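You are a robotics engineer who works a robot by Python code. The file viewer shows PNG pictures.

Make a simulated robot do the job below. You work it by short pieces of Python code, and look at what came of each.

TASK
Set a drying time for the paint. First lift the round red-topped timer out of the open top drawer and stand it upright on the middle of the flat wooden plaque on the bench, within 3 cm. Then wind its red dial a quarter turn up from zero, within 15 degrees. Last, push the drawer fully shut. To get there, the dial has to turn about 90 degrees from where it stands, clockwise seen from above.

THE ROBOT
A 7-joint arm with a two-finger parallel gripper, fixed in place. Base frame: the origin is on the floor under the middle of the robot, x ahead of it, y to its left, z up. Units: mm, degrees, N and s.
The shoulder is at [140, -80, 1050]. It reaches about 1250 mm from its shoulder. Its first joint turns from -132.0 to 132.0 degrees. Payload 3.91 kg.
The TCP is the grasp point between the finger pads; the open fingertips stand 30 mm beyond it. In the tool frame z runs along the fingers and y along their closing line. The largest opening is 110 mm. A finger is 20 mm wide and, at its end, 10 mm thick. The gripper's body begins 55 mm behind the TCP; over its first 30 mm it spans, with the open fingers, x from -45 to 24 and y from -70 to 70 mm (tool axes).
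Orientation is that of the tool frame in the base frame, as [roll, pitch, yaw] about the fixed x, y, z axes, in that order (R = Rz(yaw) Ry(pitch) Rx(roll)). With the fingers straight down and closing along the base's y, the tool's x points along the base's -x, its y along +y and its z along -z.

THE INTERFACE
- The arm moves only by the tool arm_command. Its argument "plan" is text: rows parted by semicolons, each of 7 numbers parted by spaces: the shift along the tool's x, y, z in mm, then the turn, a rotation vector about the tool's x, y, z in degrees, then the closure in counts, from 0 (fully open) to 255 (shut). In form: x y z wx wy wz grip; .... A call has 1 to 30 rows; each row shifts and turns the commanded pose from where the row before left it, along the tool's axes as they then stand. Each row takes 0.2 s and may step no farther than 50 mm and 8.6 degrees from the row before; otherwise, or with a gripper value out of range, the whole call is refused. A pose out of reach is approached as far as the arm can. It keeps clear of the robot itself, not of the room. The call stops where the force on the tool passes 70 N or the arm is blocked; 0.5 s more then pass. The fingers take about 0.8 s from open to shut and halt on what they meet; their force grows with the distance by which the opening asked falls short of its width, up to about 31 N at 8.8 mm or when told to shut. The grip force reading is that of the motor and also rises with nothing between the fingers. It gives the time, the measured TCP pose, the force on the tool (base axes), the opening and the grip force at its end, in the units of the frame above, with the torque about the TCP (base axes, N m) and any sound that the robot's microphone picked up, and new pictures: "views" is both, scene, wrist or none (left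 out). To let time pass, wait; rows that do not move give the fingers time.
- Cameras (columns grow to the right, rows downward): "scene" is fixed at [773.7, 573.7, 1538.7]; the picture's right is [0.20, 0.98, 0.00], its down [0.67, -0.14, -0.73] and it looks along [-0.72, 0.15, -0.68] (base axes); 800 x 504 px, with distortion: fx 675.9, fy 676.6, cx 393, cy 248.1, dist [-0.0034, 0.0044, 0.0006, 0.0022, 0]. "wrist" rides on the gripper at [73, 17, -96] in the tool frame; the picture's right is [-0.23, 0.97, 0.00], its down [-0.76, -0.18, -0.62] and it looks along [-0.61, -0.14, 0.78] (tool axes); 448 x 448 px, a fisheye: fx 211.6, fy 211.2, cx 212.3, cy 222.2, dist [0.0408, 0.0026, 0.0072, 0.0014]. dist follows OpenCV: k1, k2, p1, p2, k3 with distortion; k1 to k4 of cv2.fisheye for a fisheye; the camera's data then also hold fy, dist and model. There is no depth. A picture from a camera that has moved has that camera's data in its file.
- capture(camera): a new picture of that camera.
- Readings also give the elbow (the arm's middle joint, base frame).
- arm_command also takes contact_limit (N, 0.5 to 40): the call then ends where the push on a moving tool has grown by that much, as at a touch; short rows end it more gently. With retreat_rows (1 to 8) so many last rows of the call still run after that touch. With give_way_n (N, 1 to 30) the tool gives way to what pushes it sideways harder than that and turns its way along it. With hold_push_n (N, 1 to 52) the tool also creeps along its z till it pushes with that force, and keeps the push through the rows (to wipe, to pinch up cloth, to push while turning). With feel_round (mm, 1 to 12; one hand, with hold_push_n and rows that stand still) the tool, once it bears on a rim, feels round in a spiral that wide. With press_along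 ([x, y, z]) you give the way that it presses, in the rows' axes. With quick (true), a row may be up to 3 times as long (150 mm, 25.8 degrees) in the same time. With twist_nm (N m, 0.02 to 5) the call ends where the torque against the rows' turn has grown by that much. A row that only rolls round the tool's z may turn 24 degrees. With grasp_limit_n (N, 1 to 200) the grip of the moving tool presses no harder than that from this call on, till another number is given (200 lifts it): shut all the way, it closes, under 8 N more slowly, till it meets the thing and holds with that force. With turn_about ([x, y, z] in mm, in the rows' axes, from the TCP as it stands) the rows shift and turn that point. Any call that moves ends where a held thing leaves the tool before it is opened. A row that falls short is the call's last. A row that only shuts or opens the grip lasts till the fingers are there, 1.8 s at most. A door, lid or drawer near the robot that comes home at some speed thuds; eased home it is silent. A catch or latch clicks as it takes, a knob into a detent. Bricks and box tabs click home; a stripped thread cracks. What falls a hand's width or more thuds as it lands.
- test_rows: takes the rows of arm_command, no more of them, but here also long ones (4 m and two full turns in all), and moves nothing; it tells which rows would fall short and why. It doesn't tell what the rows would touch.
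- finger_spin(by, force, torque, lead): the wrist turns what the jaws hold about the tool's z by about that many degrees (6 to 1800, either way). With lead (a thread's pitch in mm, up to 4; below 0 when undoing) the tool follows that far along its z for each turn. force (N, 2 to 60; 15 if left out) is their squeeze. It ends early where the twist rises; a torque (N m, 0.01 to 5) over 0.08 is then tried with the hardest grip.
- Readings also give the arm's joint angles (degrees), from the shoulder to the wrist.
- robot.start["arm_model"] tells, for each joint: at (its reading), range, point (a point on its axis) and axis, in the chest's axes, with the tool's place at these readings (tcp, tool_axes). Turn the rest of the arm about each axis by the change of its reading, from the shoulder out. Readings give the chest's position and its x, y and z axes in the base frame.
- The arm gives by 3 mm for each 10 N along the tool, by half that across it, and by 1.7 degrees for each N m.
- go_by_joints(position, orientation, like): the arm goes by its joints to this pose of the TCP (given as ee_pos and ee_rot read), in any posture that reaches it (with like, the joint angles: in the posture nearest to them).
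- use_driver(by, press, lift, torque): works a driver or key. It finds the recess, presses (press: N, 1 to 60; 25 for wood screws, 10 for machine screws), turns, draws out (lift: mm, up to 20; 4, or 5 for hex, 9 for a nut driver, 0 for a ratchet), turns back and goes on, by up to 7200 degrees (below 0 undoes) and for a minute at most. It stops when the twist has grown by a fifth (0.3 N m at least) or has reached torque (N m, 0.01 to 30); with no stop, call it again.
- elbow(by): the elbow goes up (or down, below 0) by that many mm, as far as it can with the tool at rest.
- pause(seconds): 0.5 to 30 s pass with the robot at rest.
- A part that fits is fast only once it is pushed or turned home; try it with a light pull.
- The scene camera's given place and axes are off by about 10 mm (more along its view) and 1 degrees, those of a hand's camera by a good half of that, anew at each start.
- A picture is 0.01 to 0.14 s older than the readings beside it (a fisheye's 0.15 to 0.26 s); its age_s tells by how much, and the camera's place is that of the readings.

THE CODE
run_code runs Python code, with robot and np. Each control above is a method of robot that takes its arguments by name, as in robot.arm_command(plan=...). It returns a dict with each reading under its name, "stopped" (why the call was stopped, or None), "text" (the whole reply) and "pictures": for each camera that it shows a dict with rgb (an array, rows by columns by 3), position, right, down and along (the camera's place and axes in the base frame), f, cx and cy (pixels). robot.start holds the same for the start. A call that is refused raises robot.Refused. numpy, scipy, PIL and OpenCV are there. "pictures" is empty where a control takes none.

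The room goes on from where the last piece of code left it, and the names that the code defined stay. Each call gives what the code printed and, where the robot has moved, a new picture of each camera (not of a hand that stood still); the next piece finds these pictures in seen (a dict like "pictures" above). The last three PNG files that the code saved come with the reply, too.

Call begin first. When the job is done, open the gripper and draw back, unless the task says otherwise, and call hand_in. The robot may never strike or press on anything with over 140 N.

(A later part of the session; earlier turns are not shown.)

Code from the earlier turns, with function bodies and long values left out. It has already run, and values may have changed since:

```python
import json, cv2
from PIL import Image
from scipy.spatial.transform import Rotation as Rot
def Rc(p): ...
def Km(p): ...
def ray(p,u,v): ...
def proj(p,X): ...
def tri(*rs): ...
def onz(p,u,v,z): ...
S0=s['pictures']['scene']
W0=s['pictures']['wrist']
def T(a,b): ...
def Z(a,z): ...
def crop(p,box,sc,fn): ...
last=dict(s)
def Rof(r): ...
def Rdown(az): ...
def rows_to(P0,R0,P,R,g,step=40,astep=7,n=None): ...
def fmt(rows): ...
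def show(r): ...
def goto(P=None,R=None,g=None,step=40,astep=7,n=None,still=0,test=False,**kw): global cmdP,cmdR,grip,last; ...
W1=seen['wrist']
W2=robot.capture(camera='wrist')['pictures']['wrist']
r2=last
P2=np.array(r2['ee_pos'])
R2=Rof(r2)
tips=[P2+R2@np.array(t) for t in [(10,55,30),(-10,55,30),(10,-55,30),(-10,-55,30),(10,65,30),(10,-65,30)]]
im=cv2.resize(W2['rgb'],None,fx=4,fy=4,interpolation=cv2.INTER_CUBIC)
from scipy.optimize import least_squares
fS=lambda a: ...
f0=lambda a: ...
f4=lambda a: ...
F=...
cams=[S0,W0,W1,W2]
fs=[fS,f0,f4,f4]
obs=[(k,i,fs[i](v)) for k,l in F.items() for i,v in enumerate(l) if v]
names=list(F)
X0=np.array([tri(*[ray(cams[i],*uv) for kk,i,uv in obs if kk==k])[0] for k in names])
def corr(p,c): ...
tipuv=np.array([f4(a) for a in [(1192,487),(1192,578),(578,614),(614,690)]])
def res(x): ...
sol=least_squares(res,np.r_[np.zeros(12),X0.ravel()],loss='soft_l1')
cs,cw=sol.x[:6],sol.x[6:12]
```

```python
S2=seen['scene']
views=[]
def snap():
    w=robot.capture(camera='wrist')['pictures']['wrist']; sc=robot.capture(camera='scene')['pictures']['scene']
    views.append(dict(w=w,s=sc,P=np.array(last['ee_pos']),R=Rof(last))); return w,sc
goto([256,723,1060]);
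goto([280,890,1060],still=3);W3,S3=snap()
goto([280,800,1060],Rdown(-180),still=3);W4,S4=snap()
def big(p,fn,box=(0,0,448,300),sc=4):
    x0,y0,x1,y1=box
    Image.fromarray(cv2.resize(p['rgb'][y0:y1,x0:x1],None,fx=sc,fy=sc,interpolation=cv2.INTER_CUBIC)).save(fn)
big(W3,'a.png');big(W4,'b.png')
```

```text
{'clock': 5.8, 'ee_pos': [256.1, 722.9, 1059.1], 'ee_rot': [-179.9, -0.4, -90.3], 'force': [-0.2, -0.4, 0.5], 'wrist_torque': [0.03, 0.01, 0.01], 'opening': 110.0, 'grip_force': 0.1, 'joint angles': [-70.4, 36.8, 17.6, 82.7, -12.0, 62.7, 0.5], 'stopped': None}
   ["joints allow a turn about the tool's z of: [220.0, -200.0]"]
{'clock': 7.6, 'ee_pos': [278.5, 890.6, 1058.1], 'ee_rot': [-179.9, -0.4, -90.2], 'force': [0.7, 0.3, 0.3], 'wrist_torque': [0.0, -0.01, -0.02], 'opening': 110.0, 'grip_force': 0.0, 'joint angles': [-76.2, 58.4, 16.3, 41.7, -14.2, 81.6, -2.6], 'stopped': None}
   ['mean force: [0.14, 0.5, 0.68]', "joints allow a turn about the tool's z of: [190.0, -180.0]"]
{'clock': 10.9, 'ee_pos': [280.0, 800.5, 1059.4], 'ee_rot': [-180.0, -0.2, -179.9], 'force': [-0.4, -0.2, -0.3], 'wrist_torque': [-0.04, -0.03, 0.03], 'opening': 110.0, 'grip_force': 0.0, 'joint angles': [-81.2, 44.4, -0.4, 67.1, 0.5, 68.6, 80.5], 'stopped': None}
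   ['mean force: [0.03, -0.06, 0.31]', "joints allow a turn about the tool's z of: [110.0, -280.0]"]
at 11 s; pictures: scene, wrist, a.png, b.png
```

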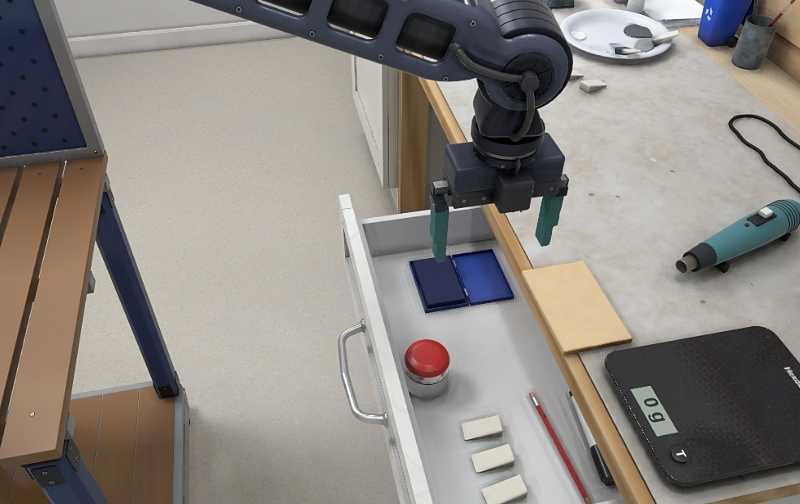

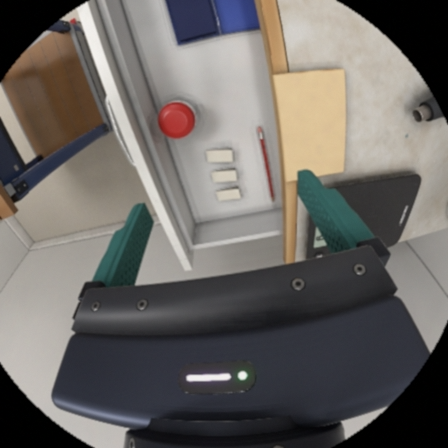

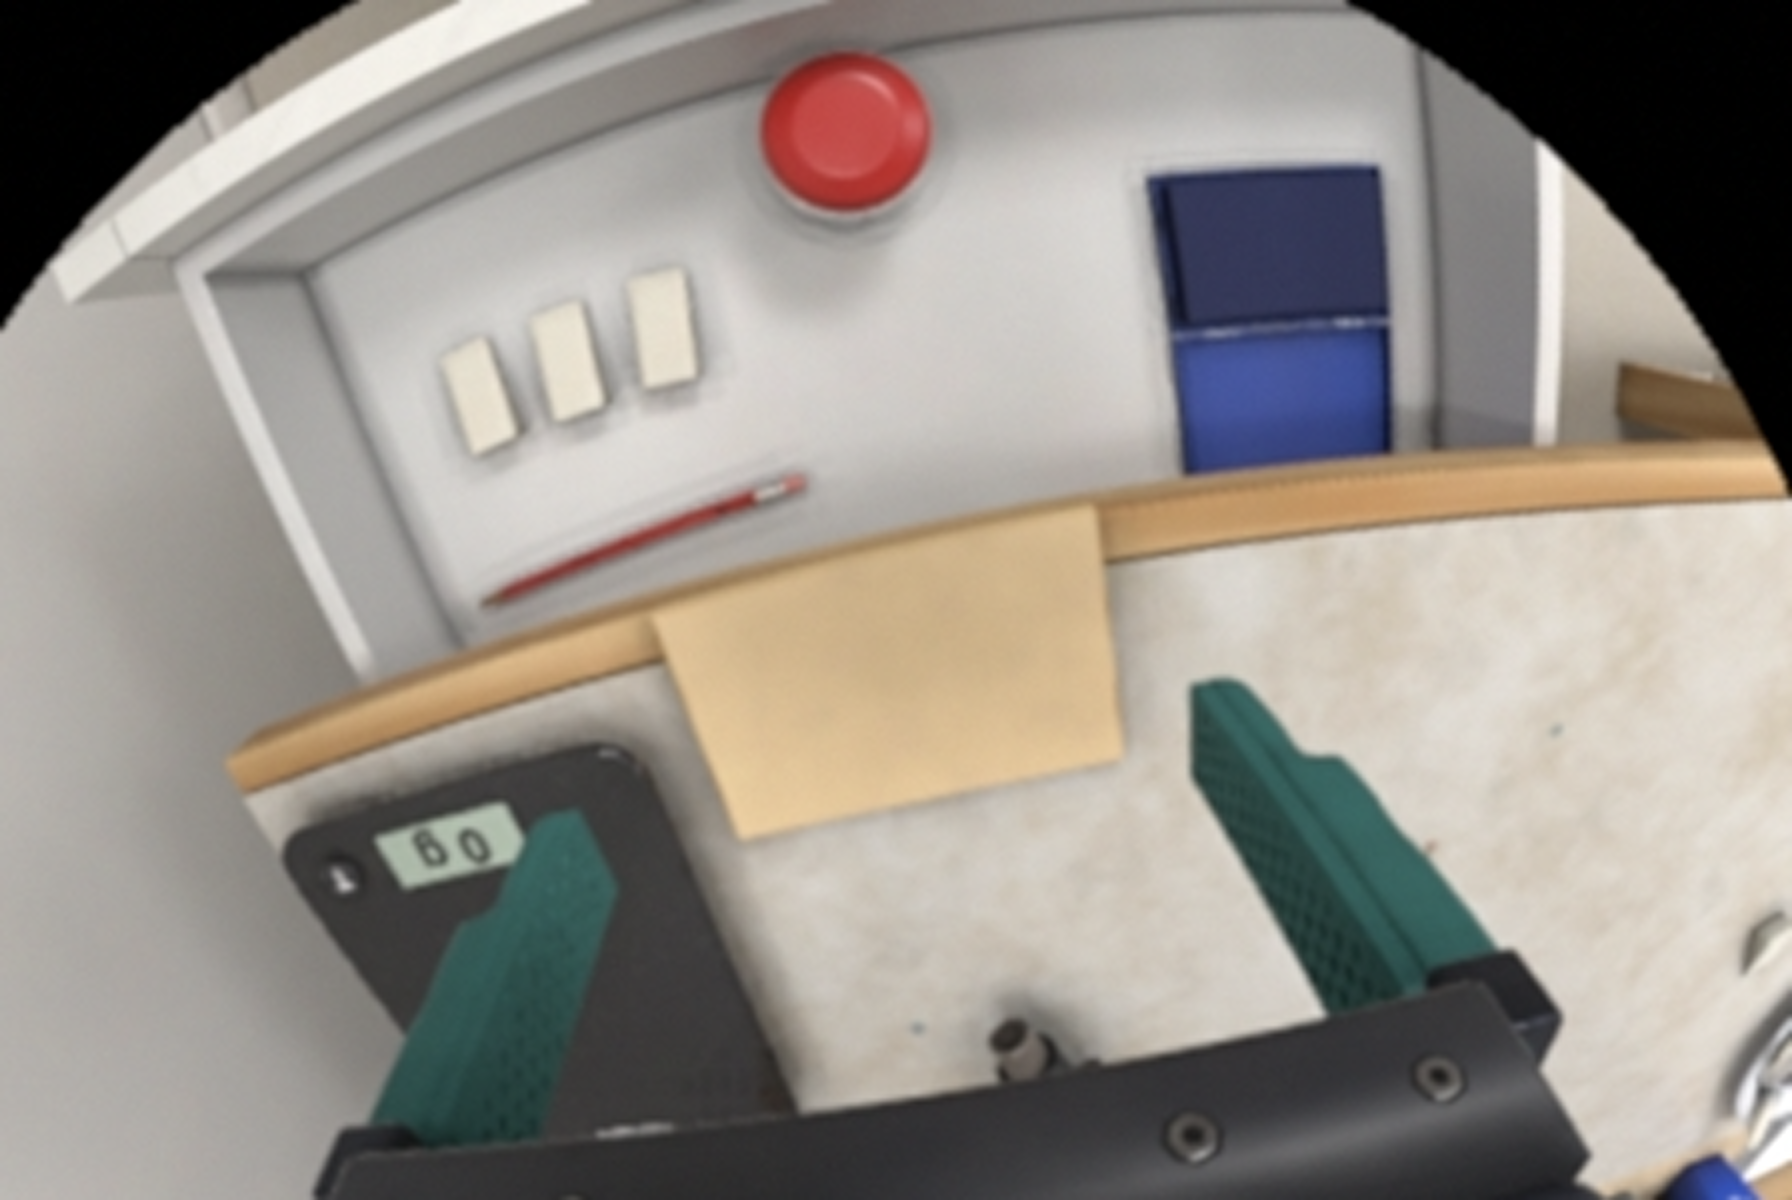

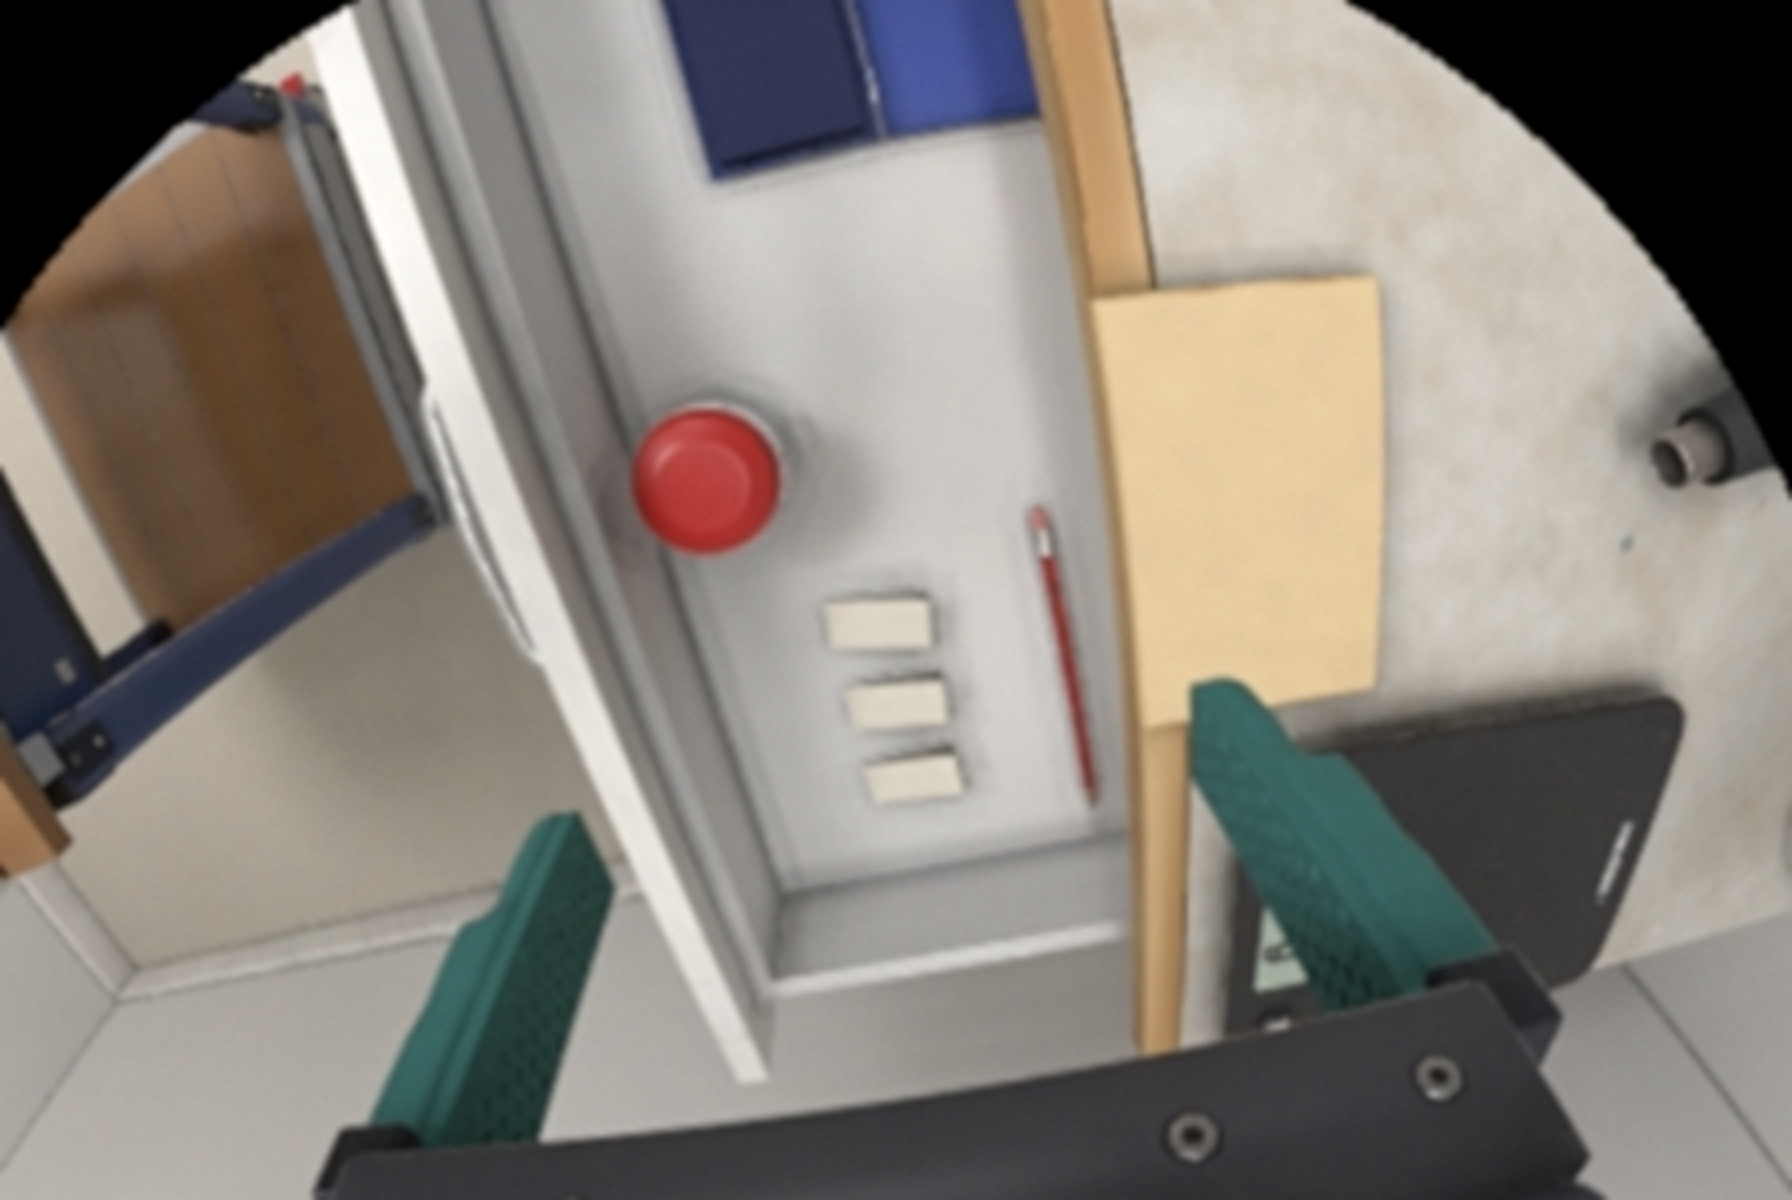

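```python
g4=lambda a:((a[0]-1.5)/4,(a[1]-1.5)/4)
add={'pencil':[(806,482),(1038,507)],'er1':[(662,328),(878,623)],'er2':[(568,360),(897,704)],'er3':[(481,396),(914,778)],
'ink1':[(1147,177),(713,181)],'ink2':[(1379,166),None],'pd':[(652,617),(1143,727)],'pa':[(1093,504),(1092,299)],'pc':[(742,839),(1375,688)],
'fo+':[None,(737,1081)],'fi+':[(71,303),(768,1080)],'T':[(341,877),None],'top':[(845,122),(703,485)]}
G={k:v+add.get(k,[None,None]) for k,v in F.items()}
G['pb']=[(1167,522),None,None,None,(1122,757),(1377,277)]
G['speck']=[(1405,603),None,None,None,(917,1027),(1627,542)]
G['ptip']=[None,(719,884),None,None,(480,604),(1094,808)]
G['speck2']=[(1093,353),None,None,None,(1556,730),None]
cams=[S0,W0,W1,W2,W3,W4];fs=[fS,f0,f4,f4,g4,g4]
obs=[(k,i,fs[i](v)) for k,l in G.items() for i,v in enumerate(l) if v]
names=list(G)
X0=np.array([tri(*[ray(cams[i],*uv) for kk,i,uv in obs if kk==k])[0] for k in names])
nc=len(cams)
def res(x):
    cs,cw=x[:6],x[6:12];cp=x[12:12+6*(nc-1)].reshape(-1,6);X=x[12+6*(nc-1):].reshape(-1,3)
    cc=[corr(cams[0],cs)]+[corr(c,cw+e) for c,e in zip(cams[1:],cp)]
    o=[(proj(cc[i],X[names.index(k)])[0]-uv)/0.5 for k,i,uv in obs]
    o.append(((proj(corr(W2,cw),tips[:4])-tipuv)/1.0).ravel())
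    o+= [cs[:3]/8,cs[3:]/0.8,cw[:3]/4,cw[3:]/0.6,(cp[:,:3]/0.7).ravel(),(cp[:,3:]/0.15).ravel()]
    z=lambda k:X[names.index(k),2]
    for grp in (['pa','pb','pc','pd'],['fo-','fi-','fo+','fi+'],['ha','hb'],['er1','er2','er3'],['speck','speck2']):
        zz=np.array([z(k) for k in grp]);o.append((zz-zz.mean())/1.5)
    return np.concatenate(o)
sol=least_squares(res,np.r_[np.zeros(12+6*(nc-1)),X0.ravel()],loss='soft_l1')
cs,cw=sol.x[:6],sol.x[6:12];print(cs.round(2),cw.round(2),np.std(sol.fun))
print(sol.x[12:12+6*(nc-1)].reshape(-1,6).round(2))
XX=dict(zip(names,sol.x[12+6*(nc-1):].reshape(-1,3)))
for k,X in XX.items(): print(k,X.round(1))
print(sol.fun[2*len(obs):2*len(obs)+8].round(1))
```

```text
[  6.24   9.66 -18.5   -0.18   0.54   0.26] [-5.97 -2.2  -2.57  0.28 -0.06  0.22] 0.6874583257237143
[[-0.03 -0.17 -0.    0.04  0.02 -0.05]
 [-0.48 -1.01  0.2   0.06 -0.2   0.34]
 [ 0.4   0.49 -0.35  0.01  0.03 -0.01]
 [ 0.24 -0.21  0.01  0.01  0.04 -0.01]
 [ 0.41  0.39 -0.05 -0.1   0.14 -0.06]]
pencil [303.1 877.8 760.2]
er1 [343.2 792.8 767.8]
er2 [387.7 793.1 767.7]
er3 [431.6 793.4 768.3]
ink1 [128.9 771.  759.8]
ink2 [ 20.1 771.  763.6]
ink3 [127.5 915.3 759.4]
pd [346.5 881.7 905.2]
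pa [208.2 877.9 904.7]
pc [345.2 969.4 904.9]
fo- [-49.6 670.1 865.4]
fi- [-49.9 686.2 865.4]
fo+ [538.1 672.5 866. ]
fi+ [538.9 689.5 865.3]
ha [164.5 669.1 794. ]
hb [323.7 670.  795.1]
mk [403.3 923.7 769.4]
T [503.7 939.6 917. ]
top [251.  740.4 817.9]
pb [207.2 966.7 904.9]
speck [ 302.  1090.5  897.1]
ptip [478.  889.8 759.5]
speck2 [ 10.3 992.7 897.4]
[-0.6 -0.5 -0.3  1.5 -0.8 -1.1  0.5  0.9]
at 11 s; pictures: none, as the robot has not moved
```

```python
Sc=corr(S0,cs)
def overlay(p,box,sc,circs,fn):
    x0,y0,x1,y1=box
    im=cv2.resize(p['rgb'][y0:y1,x0:x1],None,fx=sc,fy=sc,interpolation=cv2.INTER_CUBIC)
    a=np.linspace(0,2*np.pi,60)
    for (cx,cy,z,rr,col) in circs:
        for u,v in proj(p,np.c_[cx+rr*np.cos(a),cy+rr*np.sin(a),a*0+z]):
            cv2.circle(im,(int((u-x0+.5)*sc),int((v-y0+.5)*sc)),2,col,-1)
    Image.fromarray(im).save(fn)
c=(251,740.4)
circs=[(*c,818,18,(255,255,0)),(*c,812,30,(0,255,0)),(*c,800,30,(0,255,255)),(*c,785,30,(0,0,255)),(*c,756,30,(255,0,255))]
overlay(Sc,(390,325,470,410),12,circs,'a.png')
overlay(corr(W2,cw),(185,115,265,200),12,circs,'b.png')
```

```text
at 11 s; pictures: a.png, b.png
```

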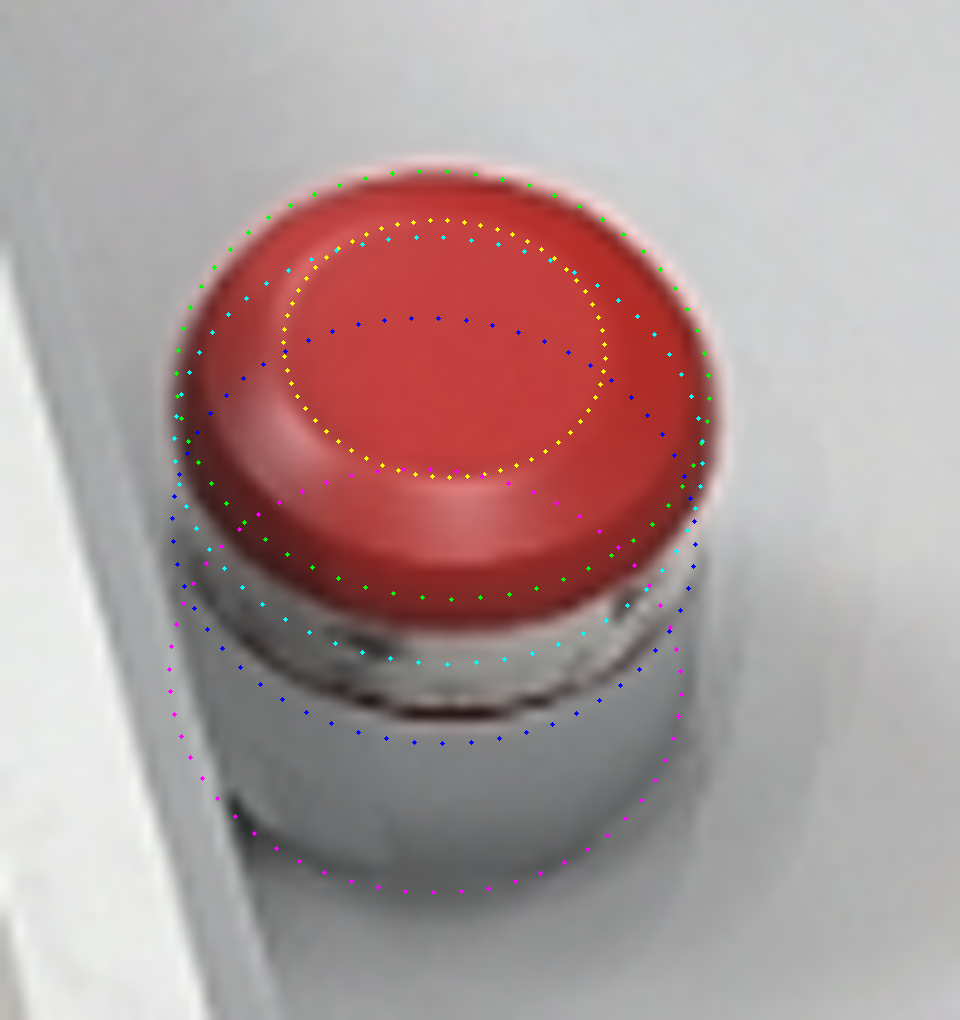

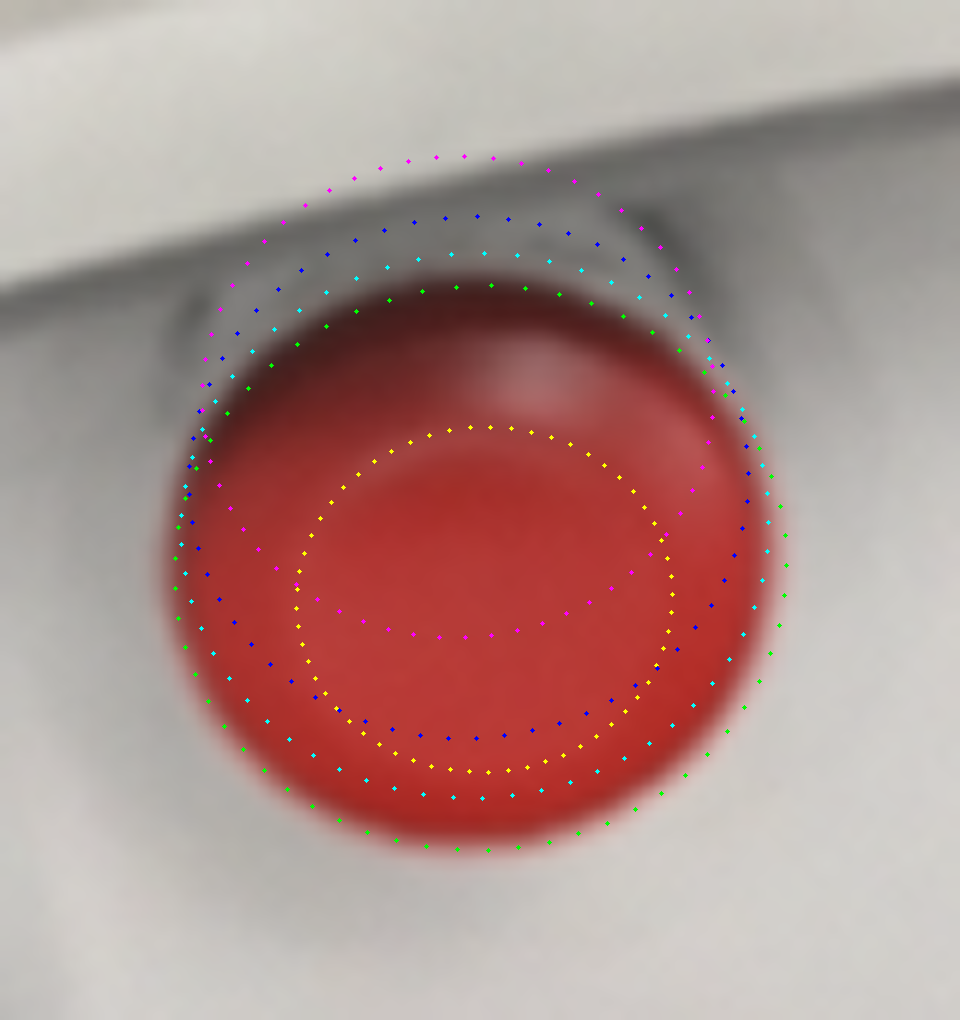

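```python
goto([251.5,740.5,1000],Rdown(-90))
goto([251.5,740.5,900],step=30)
goto([251.5,740.5,860],step=10,contact_limit=8,still=2)
W5,S5=snap()
overlay(corr(W5,cw),(110,100,340,300),5,circs,'a.png')
crop(S5,(300,180,540,430),5,'b.png')
```

```text
{'clock': 14.1, 'ee_pos': [249.9, 738.5, 998.9], 'ee_rot': [-179.9, 0.1, -90.3], 'force': [-0.2, -1.0, 0.0], 'wrist_torque': [0.0, 0.02, 0.02], 'opening': 110.0, 'grip_force': 0.0, 'joint angles': [-70.4, 41.4, 18.6, 82.4, -14.5, 58.5, 2.6], 'stopped': None}
   ["joints allow a turn about the tool's z of: [210.0, -200.0]"]
{'clock': 15.4, 'ee_pos': [252.4, 740.2, 899.5], 'ee_rot': [180.0, 0.0, -89.8], 'force': [-0.3, -1.0, 0.4], 'wrist_torque': [0.01, 0.0, 0.02], 'opening': 110.0, 'grip_force': 0.0, 'joint angles': [-71.1, 47.1, 17.3, 84.6, -16.4, 50.8, 3.5], 'stopped': None}
   ["joints allow a turn about the tool's z of: [220.0, -200.0]"]
{'clock': 17.6, 'ee_pos': [251.7, 738.5, 858.4], 'ee_rot': [180.0, 0.1, -89.8], 'force': [-0.4, 0.7, 0.0], 'wrist_torque': [0.01, 0.0, -0.02], 'opening': 110.0, 'grip_force': 0.0, 'joint angles': [-71.5, 49.6, 16.6, 85.0, -17.2, 47.9, 4.0], 'stopped': None}
   ['mean force: [0.01, 0.31, -0.24]', "joints allow a turn about the tool's z of: [220.0, -200.0]"]
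at 18 s; pictures: scene, wrist, a.png, b.png
```

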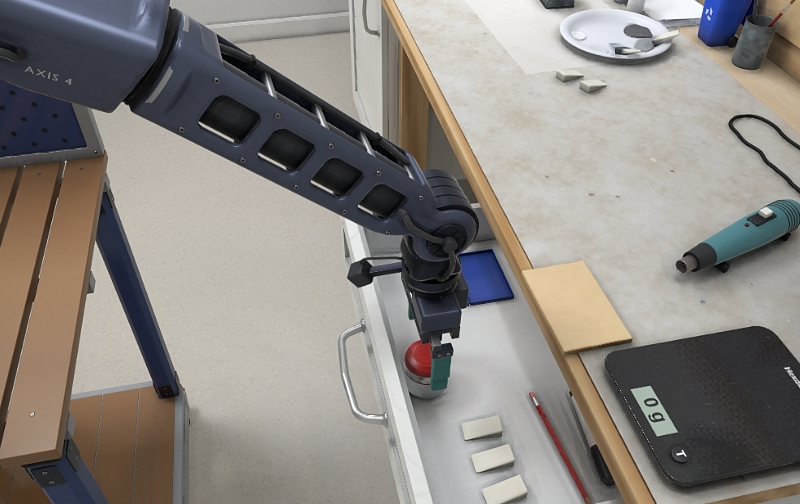

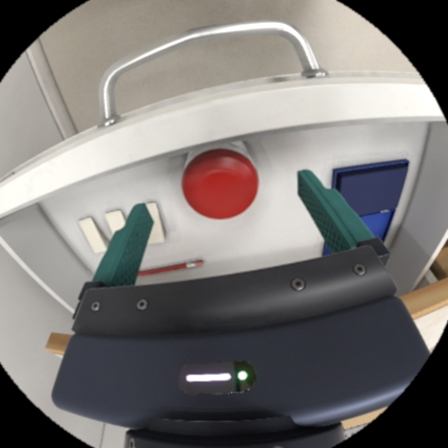

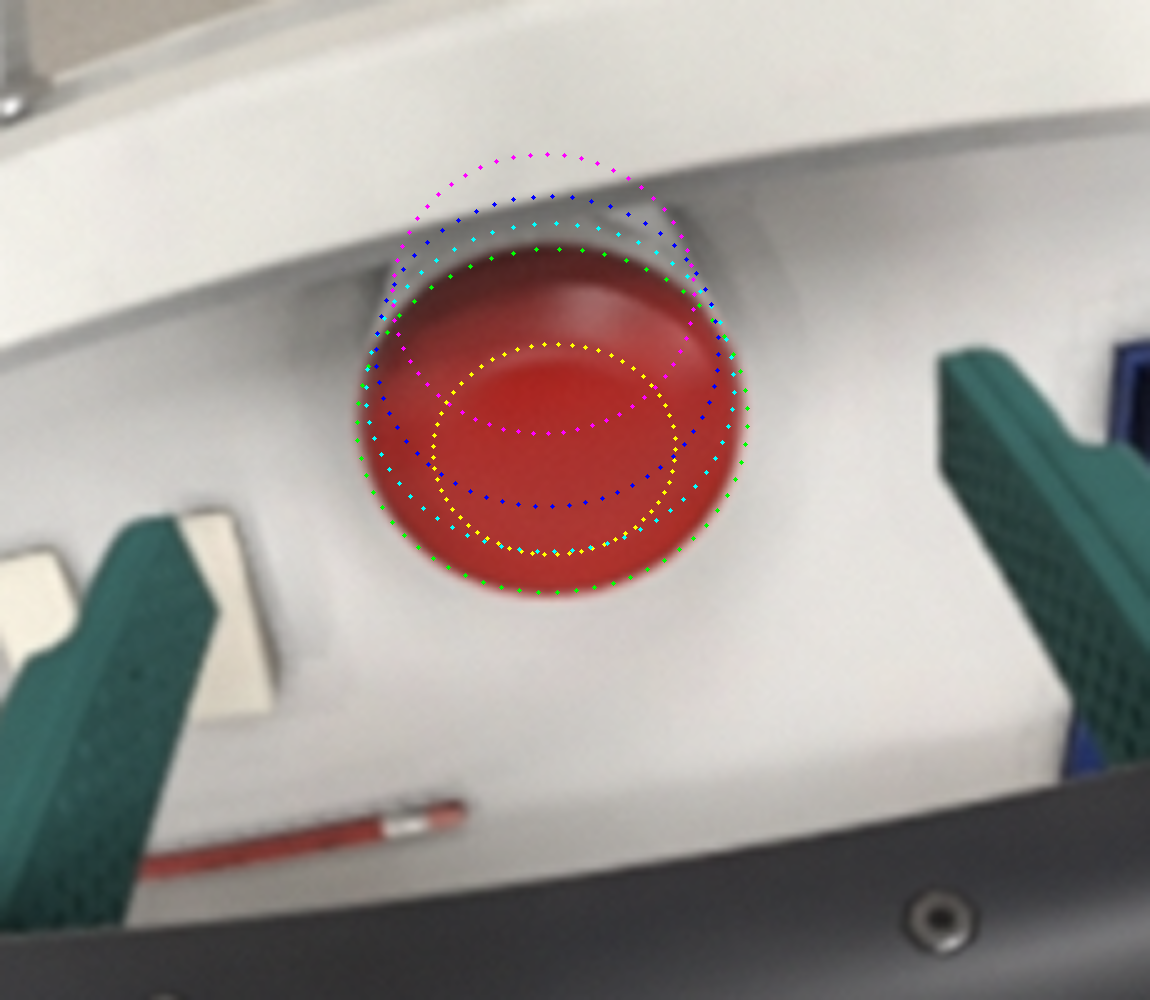

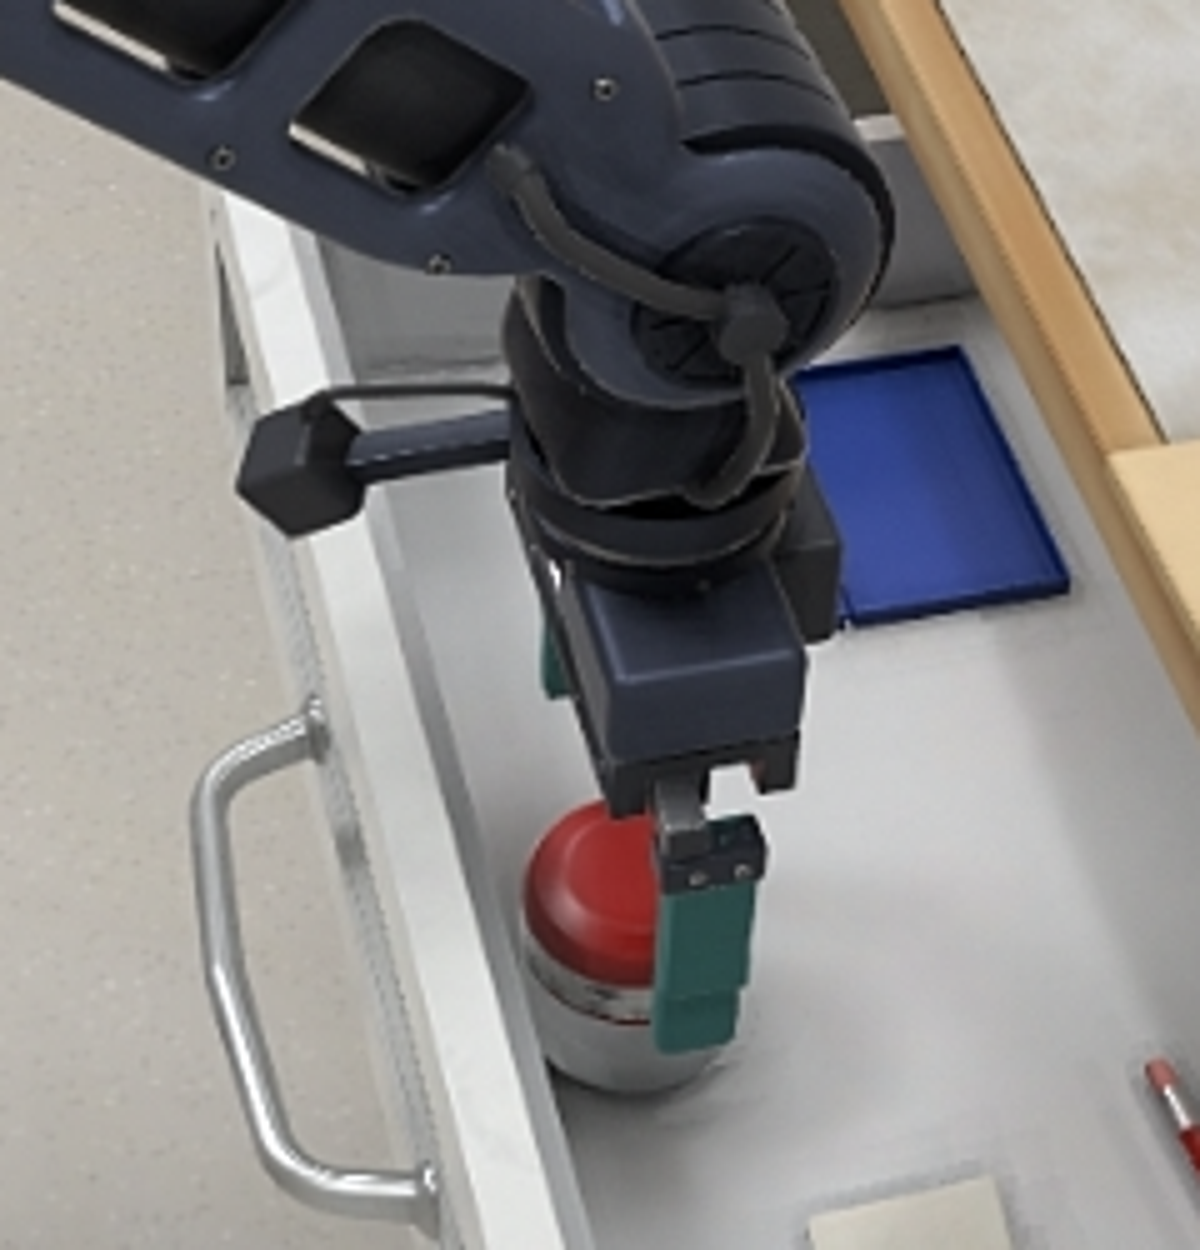

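```python
goto([251.5,741.3,807],step=8,contact_limit=6,still=2)
W6,S6=snap()
crop(S6,(320,230,520,430),5,'b.png')
```

```text
{'clock': 20.3, 'ee_pos': [250.6, 740.3, 805.7], 'ee_rot': [180.0, 0.1, -89.8], 'force': [0.0, -0.6, 1.1], 'wrist_torque': [0.0, 0.02, 0.0], 'opening': 110.0, 'grip_force': 0.0, 'joint angles': [-72.2, 53.3, 15.7, 84.9, -18.1, 44.4, 4.7], 'stopped': None}
   ['mean force: [0.08, 0.37, 0.08]', "joints allow a turn about the tool's z of: [220.0, -200.0]"]
at 20 s; pictures: scene, wrist, b.png
```

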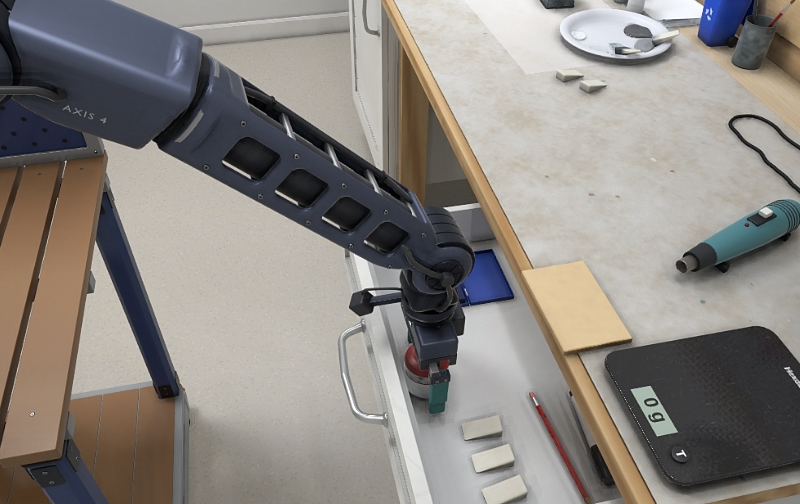

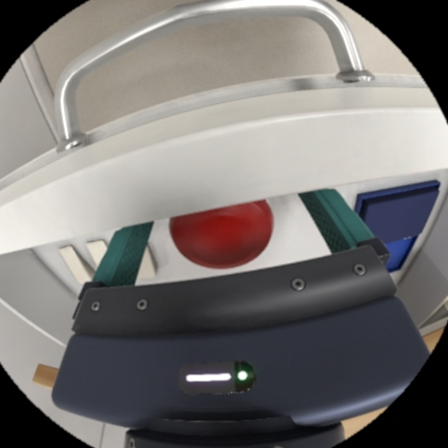

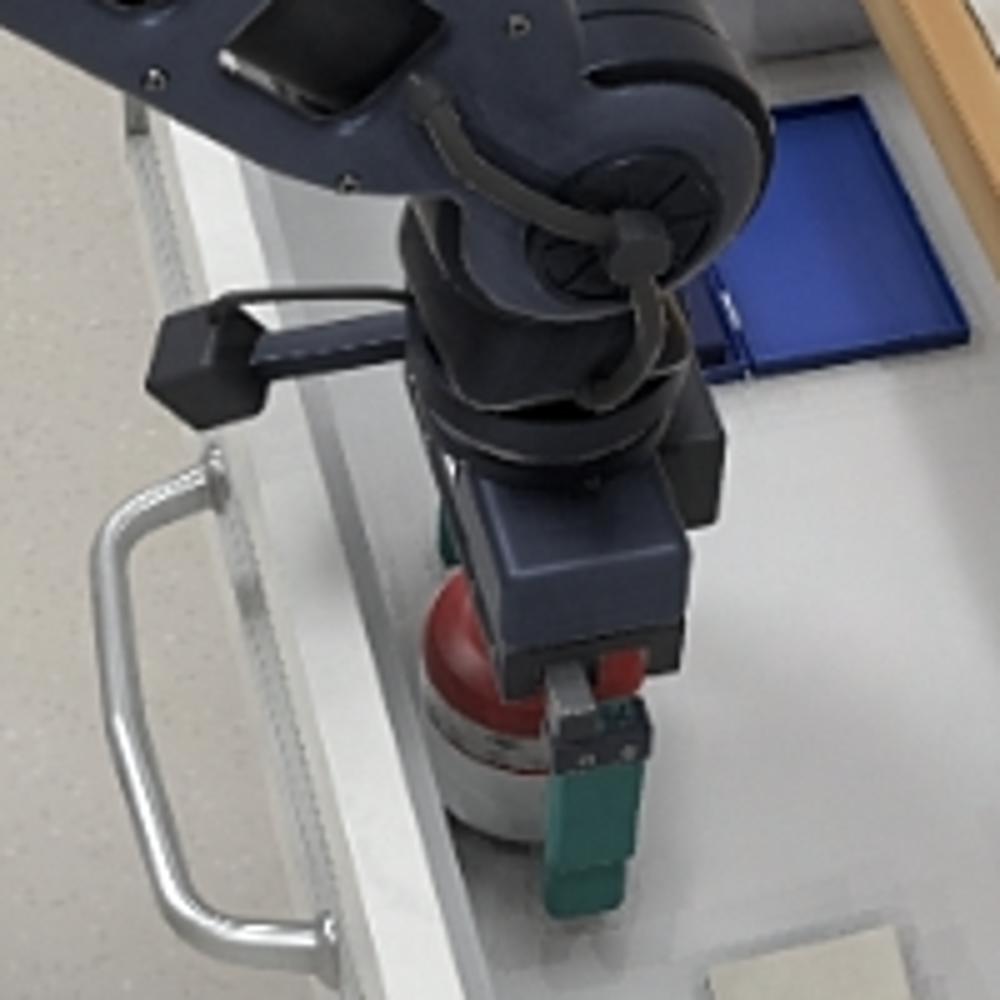

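```python
goto(g=85,still=3)
r=goto(g=255,still=7,grasp_limit_n=20)
if 54<r['opening']<66:
    goto([251.5,741.3,835],step=7,still=3)
W7,S7=snap()
crop(S7,(320,230,520,430),5,'b.png')
```

```text
{'clock': 21.7, 'ee_pos': [250.6, 740.4, 805.4], 'ee_rot': [180.0, 0.1, -89.8], 'force': [0.2, -0.6, -0.4], 'wrist_torque': [0.04, -0.02, 0.02], 'opening': 72.9, 'grip_force': 0.1, 'joint angles': [-72.2, 53.3, 15.7, 84.8, -18.1, 44.4, 4.7], 'stopped': None}
   ['mean force: [-0.04, 0.07, -0.05]', "joints allow a turn about the tool's z of: [220.0, -200.0]"]
{'clock': 24.3, 'ee_pos': [250.7, 740.5, 805.3], 'ee_rot': [180.0, 0.1, -89.8], 'force': [-0.1, 0.4, 0.9], 'wrist_torque': [-0.01, -0.01, 0.01], 'opening': 61.7, 'grip_force': 18.1, 'joint angles': [-72.2, 53.3, 15.7, 84.8, -18.1, 44.4, 4.7], 'stopped': None}
   ['mean force: [-0.03, -0.1, 0.51]', "joints allow a turn about the tool's z of: [220.0, -200.0]"]
{'clock': 25.8, 'ee_pos': [251.7, 740.3, 833.2], 'ee_rot': [180.0, 0.1, -89.8], 'force': [-0.7, 0.1, -2.1], 'wrist_torque': [-0.02, -0.04, 0.0], 'opening': 61.7, 'grip_force': 18.6, 'joint angles': [-71.8, 51.4, 16.2, 85.0, -17.6, 46.2, 4.3], 'stopped': None}
   ['mean force: [-0.36, 0.28, -1.15]', "joints allow a turn about the tool's z of: [220.0, -200.0]"]
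at 26 s; pictures: scene, wrist, b.png
```

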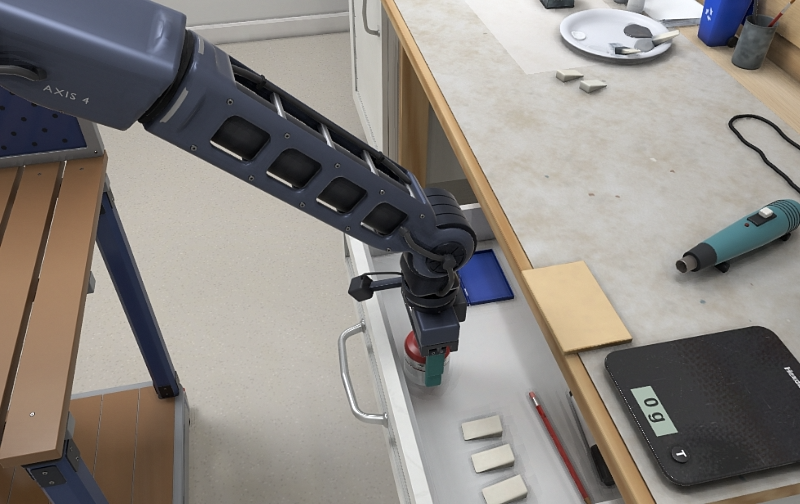

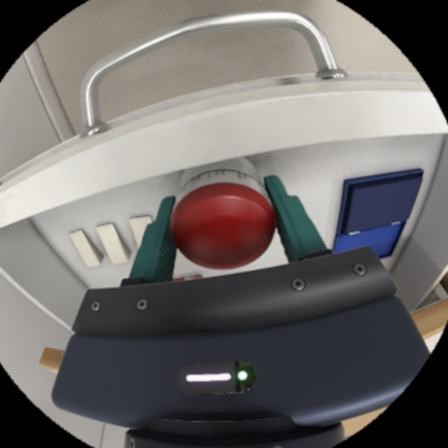

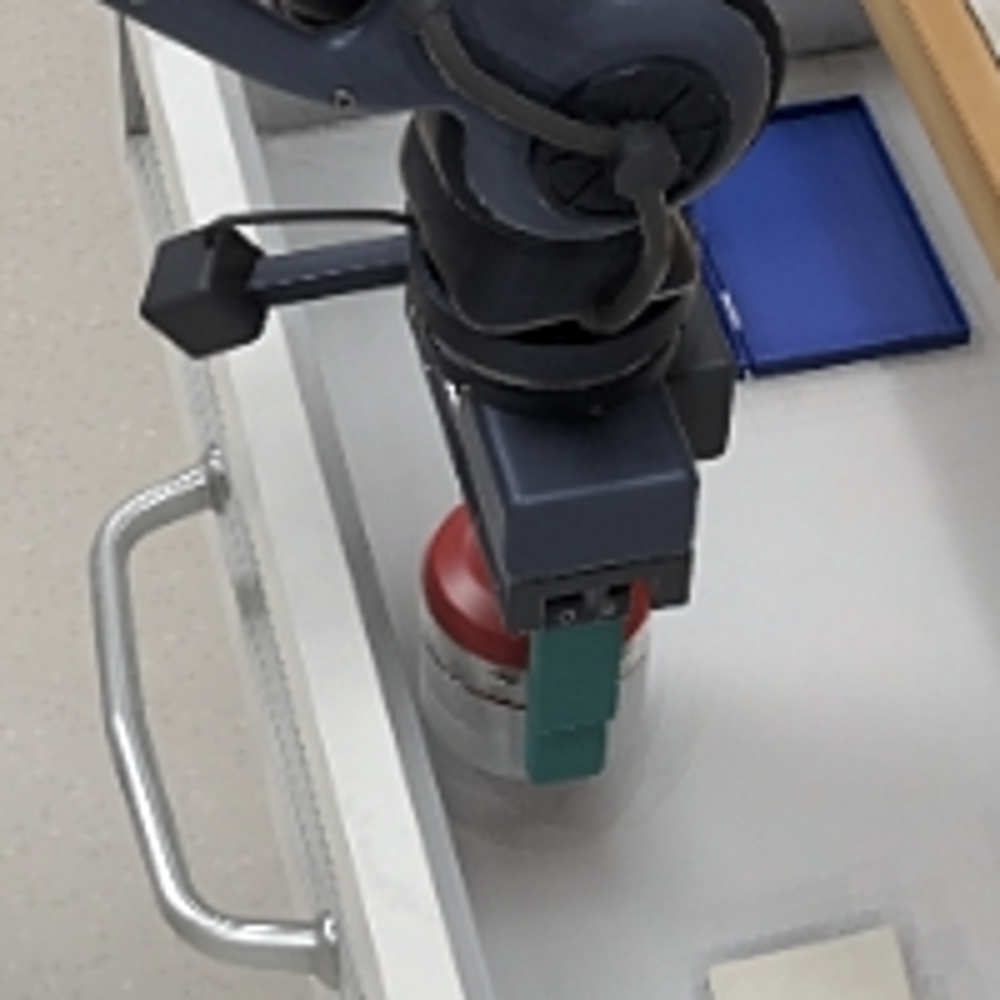

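```python
goto([251.5,741.3,1010],step=20)
goto([277,924.5,1010],step=20)
goto([277,924.5,975],step=12,still=3)
W8,S8=snap()
crop(S8,(500,200,660,380),6,'b.png')
crop(W8,(150,130,300,280),7,'a.png')
```

```text
{'clock': 28.2, 'ee_pos': [252.6, 740.4, 1007.2], 'ee_rot': [180.0, 0.1, -89.8], 'force': [-0.2, 0.1, -1.6], 'wrist_torque': [0.0, 0.01, 0.04], 'opening': 61.7, 'grip_force': 18.5, 'joint angles': [-70.1, 41.0, 19.2, 82.0, -14.6, 59.4, 2.1], 'stopped': None}
   ["joints allow a turn about the tool's z of: [210.0, -200.0]"]
{'clock': 30.9, 'ee_pos': [276.3, 922.8, 1007.6], 'ee_rot': [180.0, 0.0, -89.8], 'force': [-0.1, 1.2, -1.7], 'wrist_torque': [0.02, 0.01, 0.02], 'opening': 61.7, 'grip_force': 18.7, 'joint angles': [-77.7, 66.4, 17.7, 31.5, -16.3, 83.4, -3.3], 'stopped': None}
   ["joints allow a turn about the tool's z of: [180.0, -170.0]"]
{'clock': 32.1, 'ee_pos': [276.4, 922.9, 973.5], 'ee_rot': [180.0, 0.1, -89.8], 'force': [-0.5, -0.5, -1.0], 'wrist_torque': [0.0, -0.01, 0.01], 'opening': 61.7, 'grip_force': 17.7, 'joint angles': [-77.3, 67.1, 17.5, 34.1, -16.3, 80.2, -3.0], 'stopped': None}
   ['mean force: [-0.4, 0.16, -1.98]', "joints allow a turn about the tool's z of: [180.0, -170.0]"]
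at 32 s; pictures: scene, wrist, b.png, a.png
```

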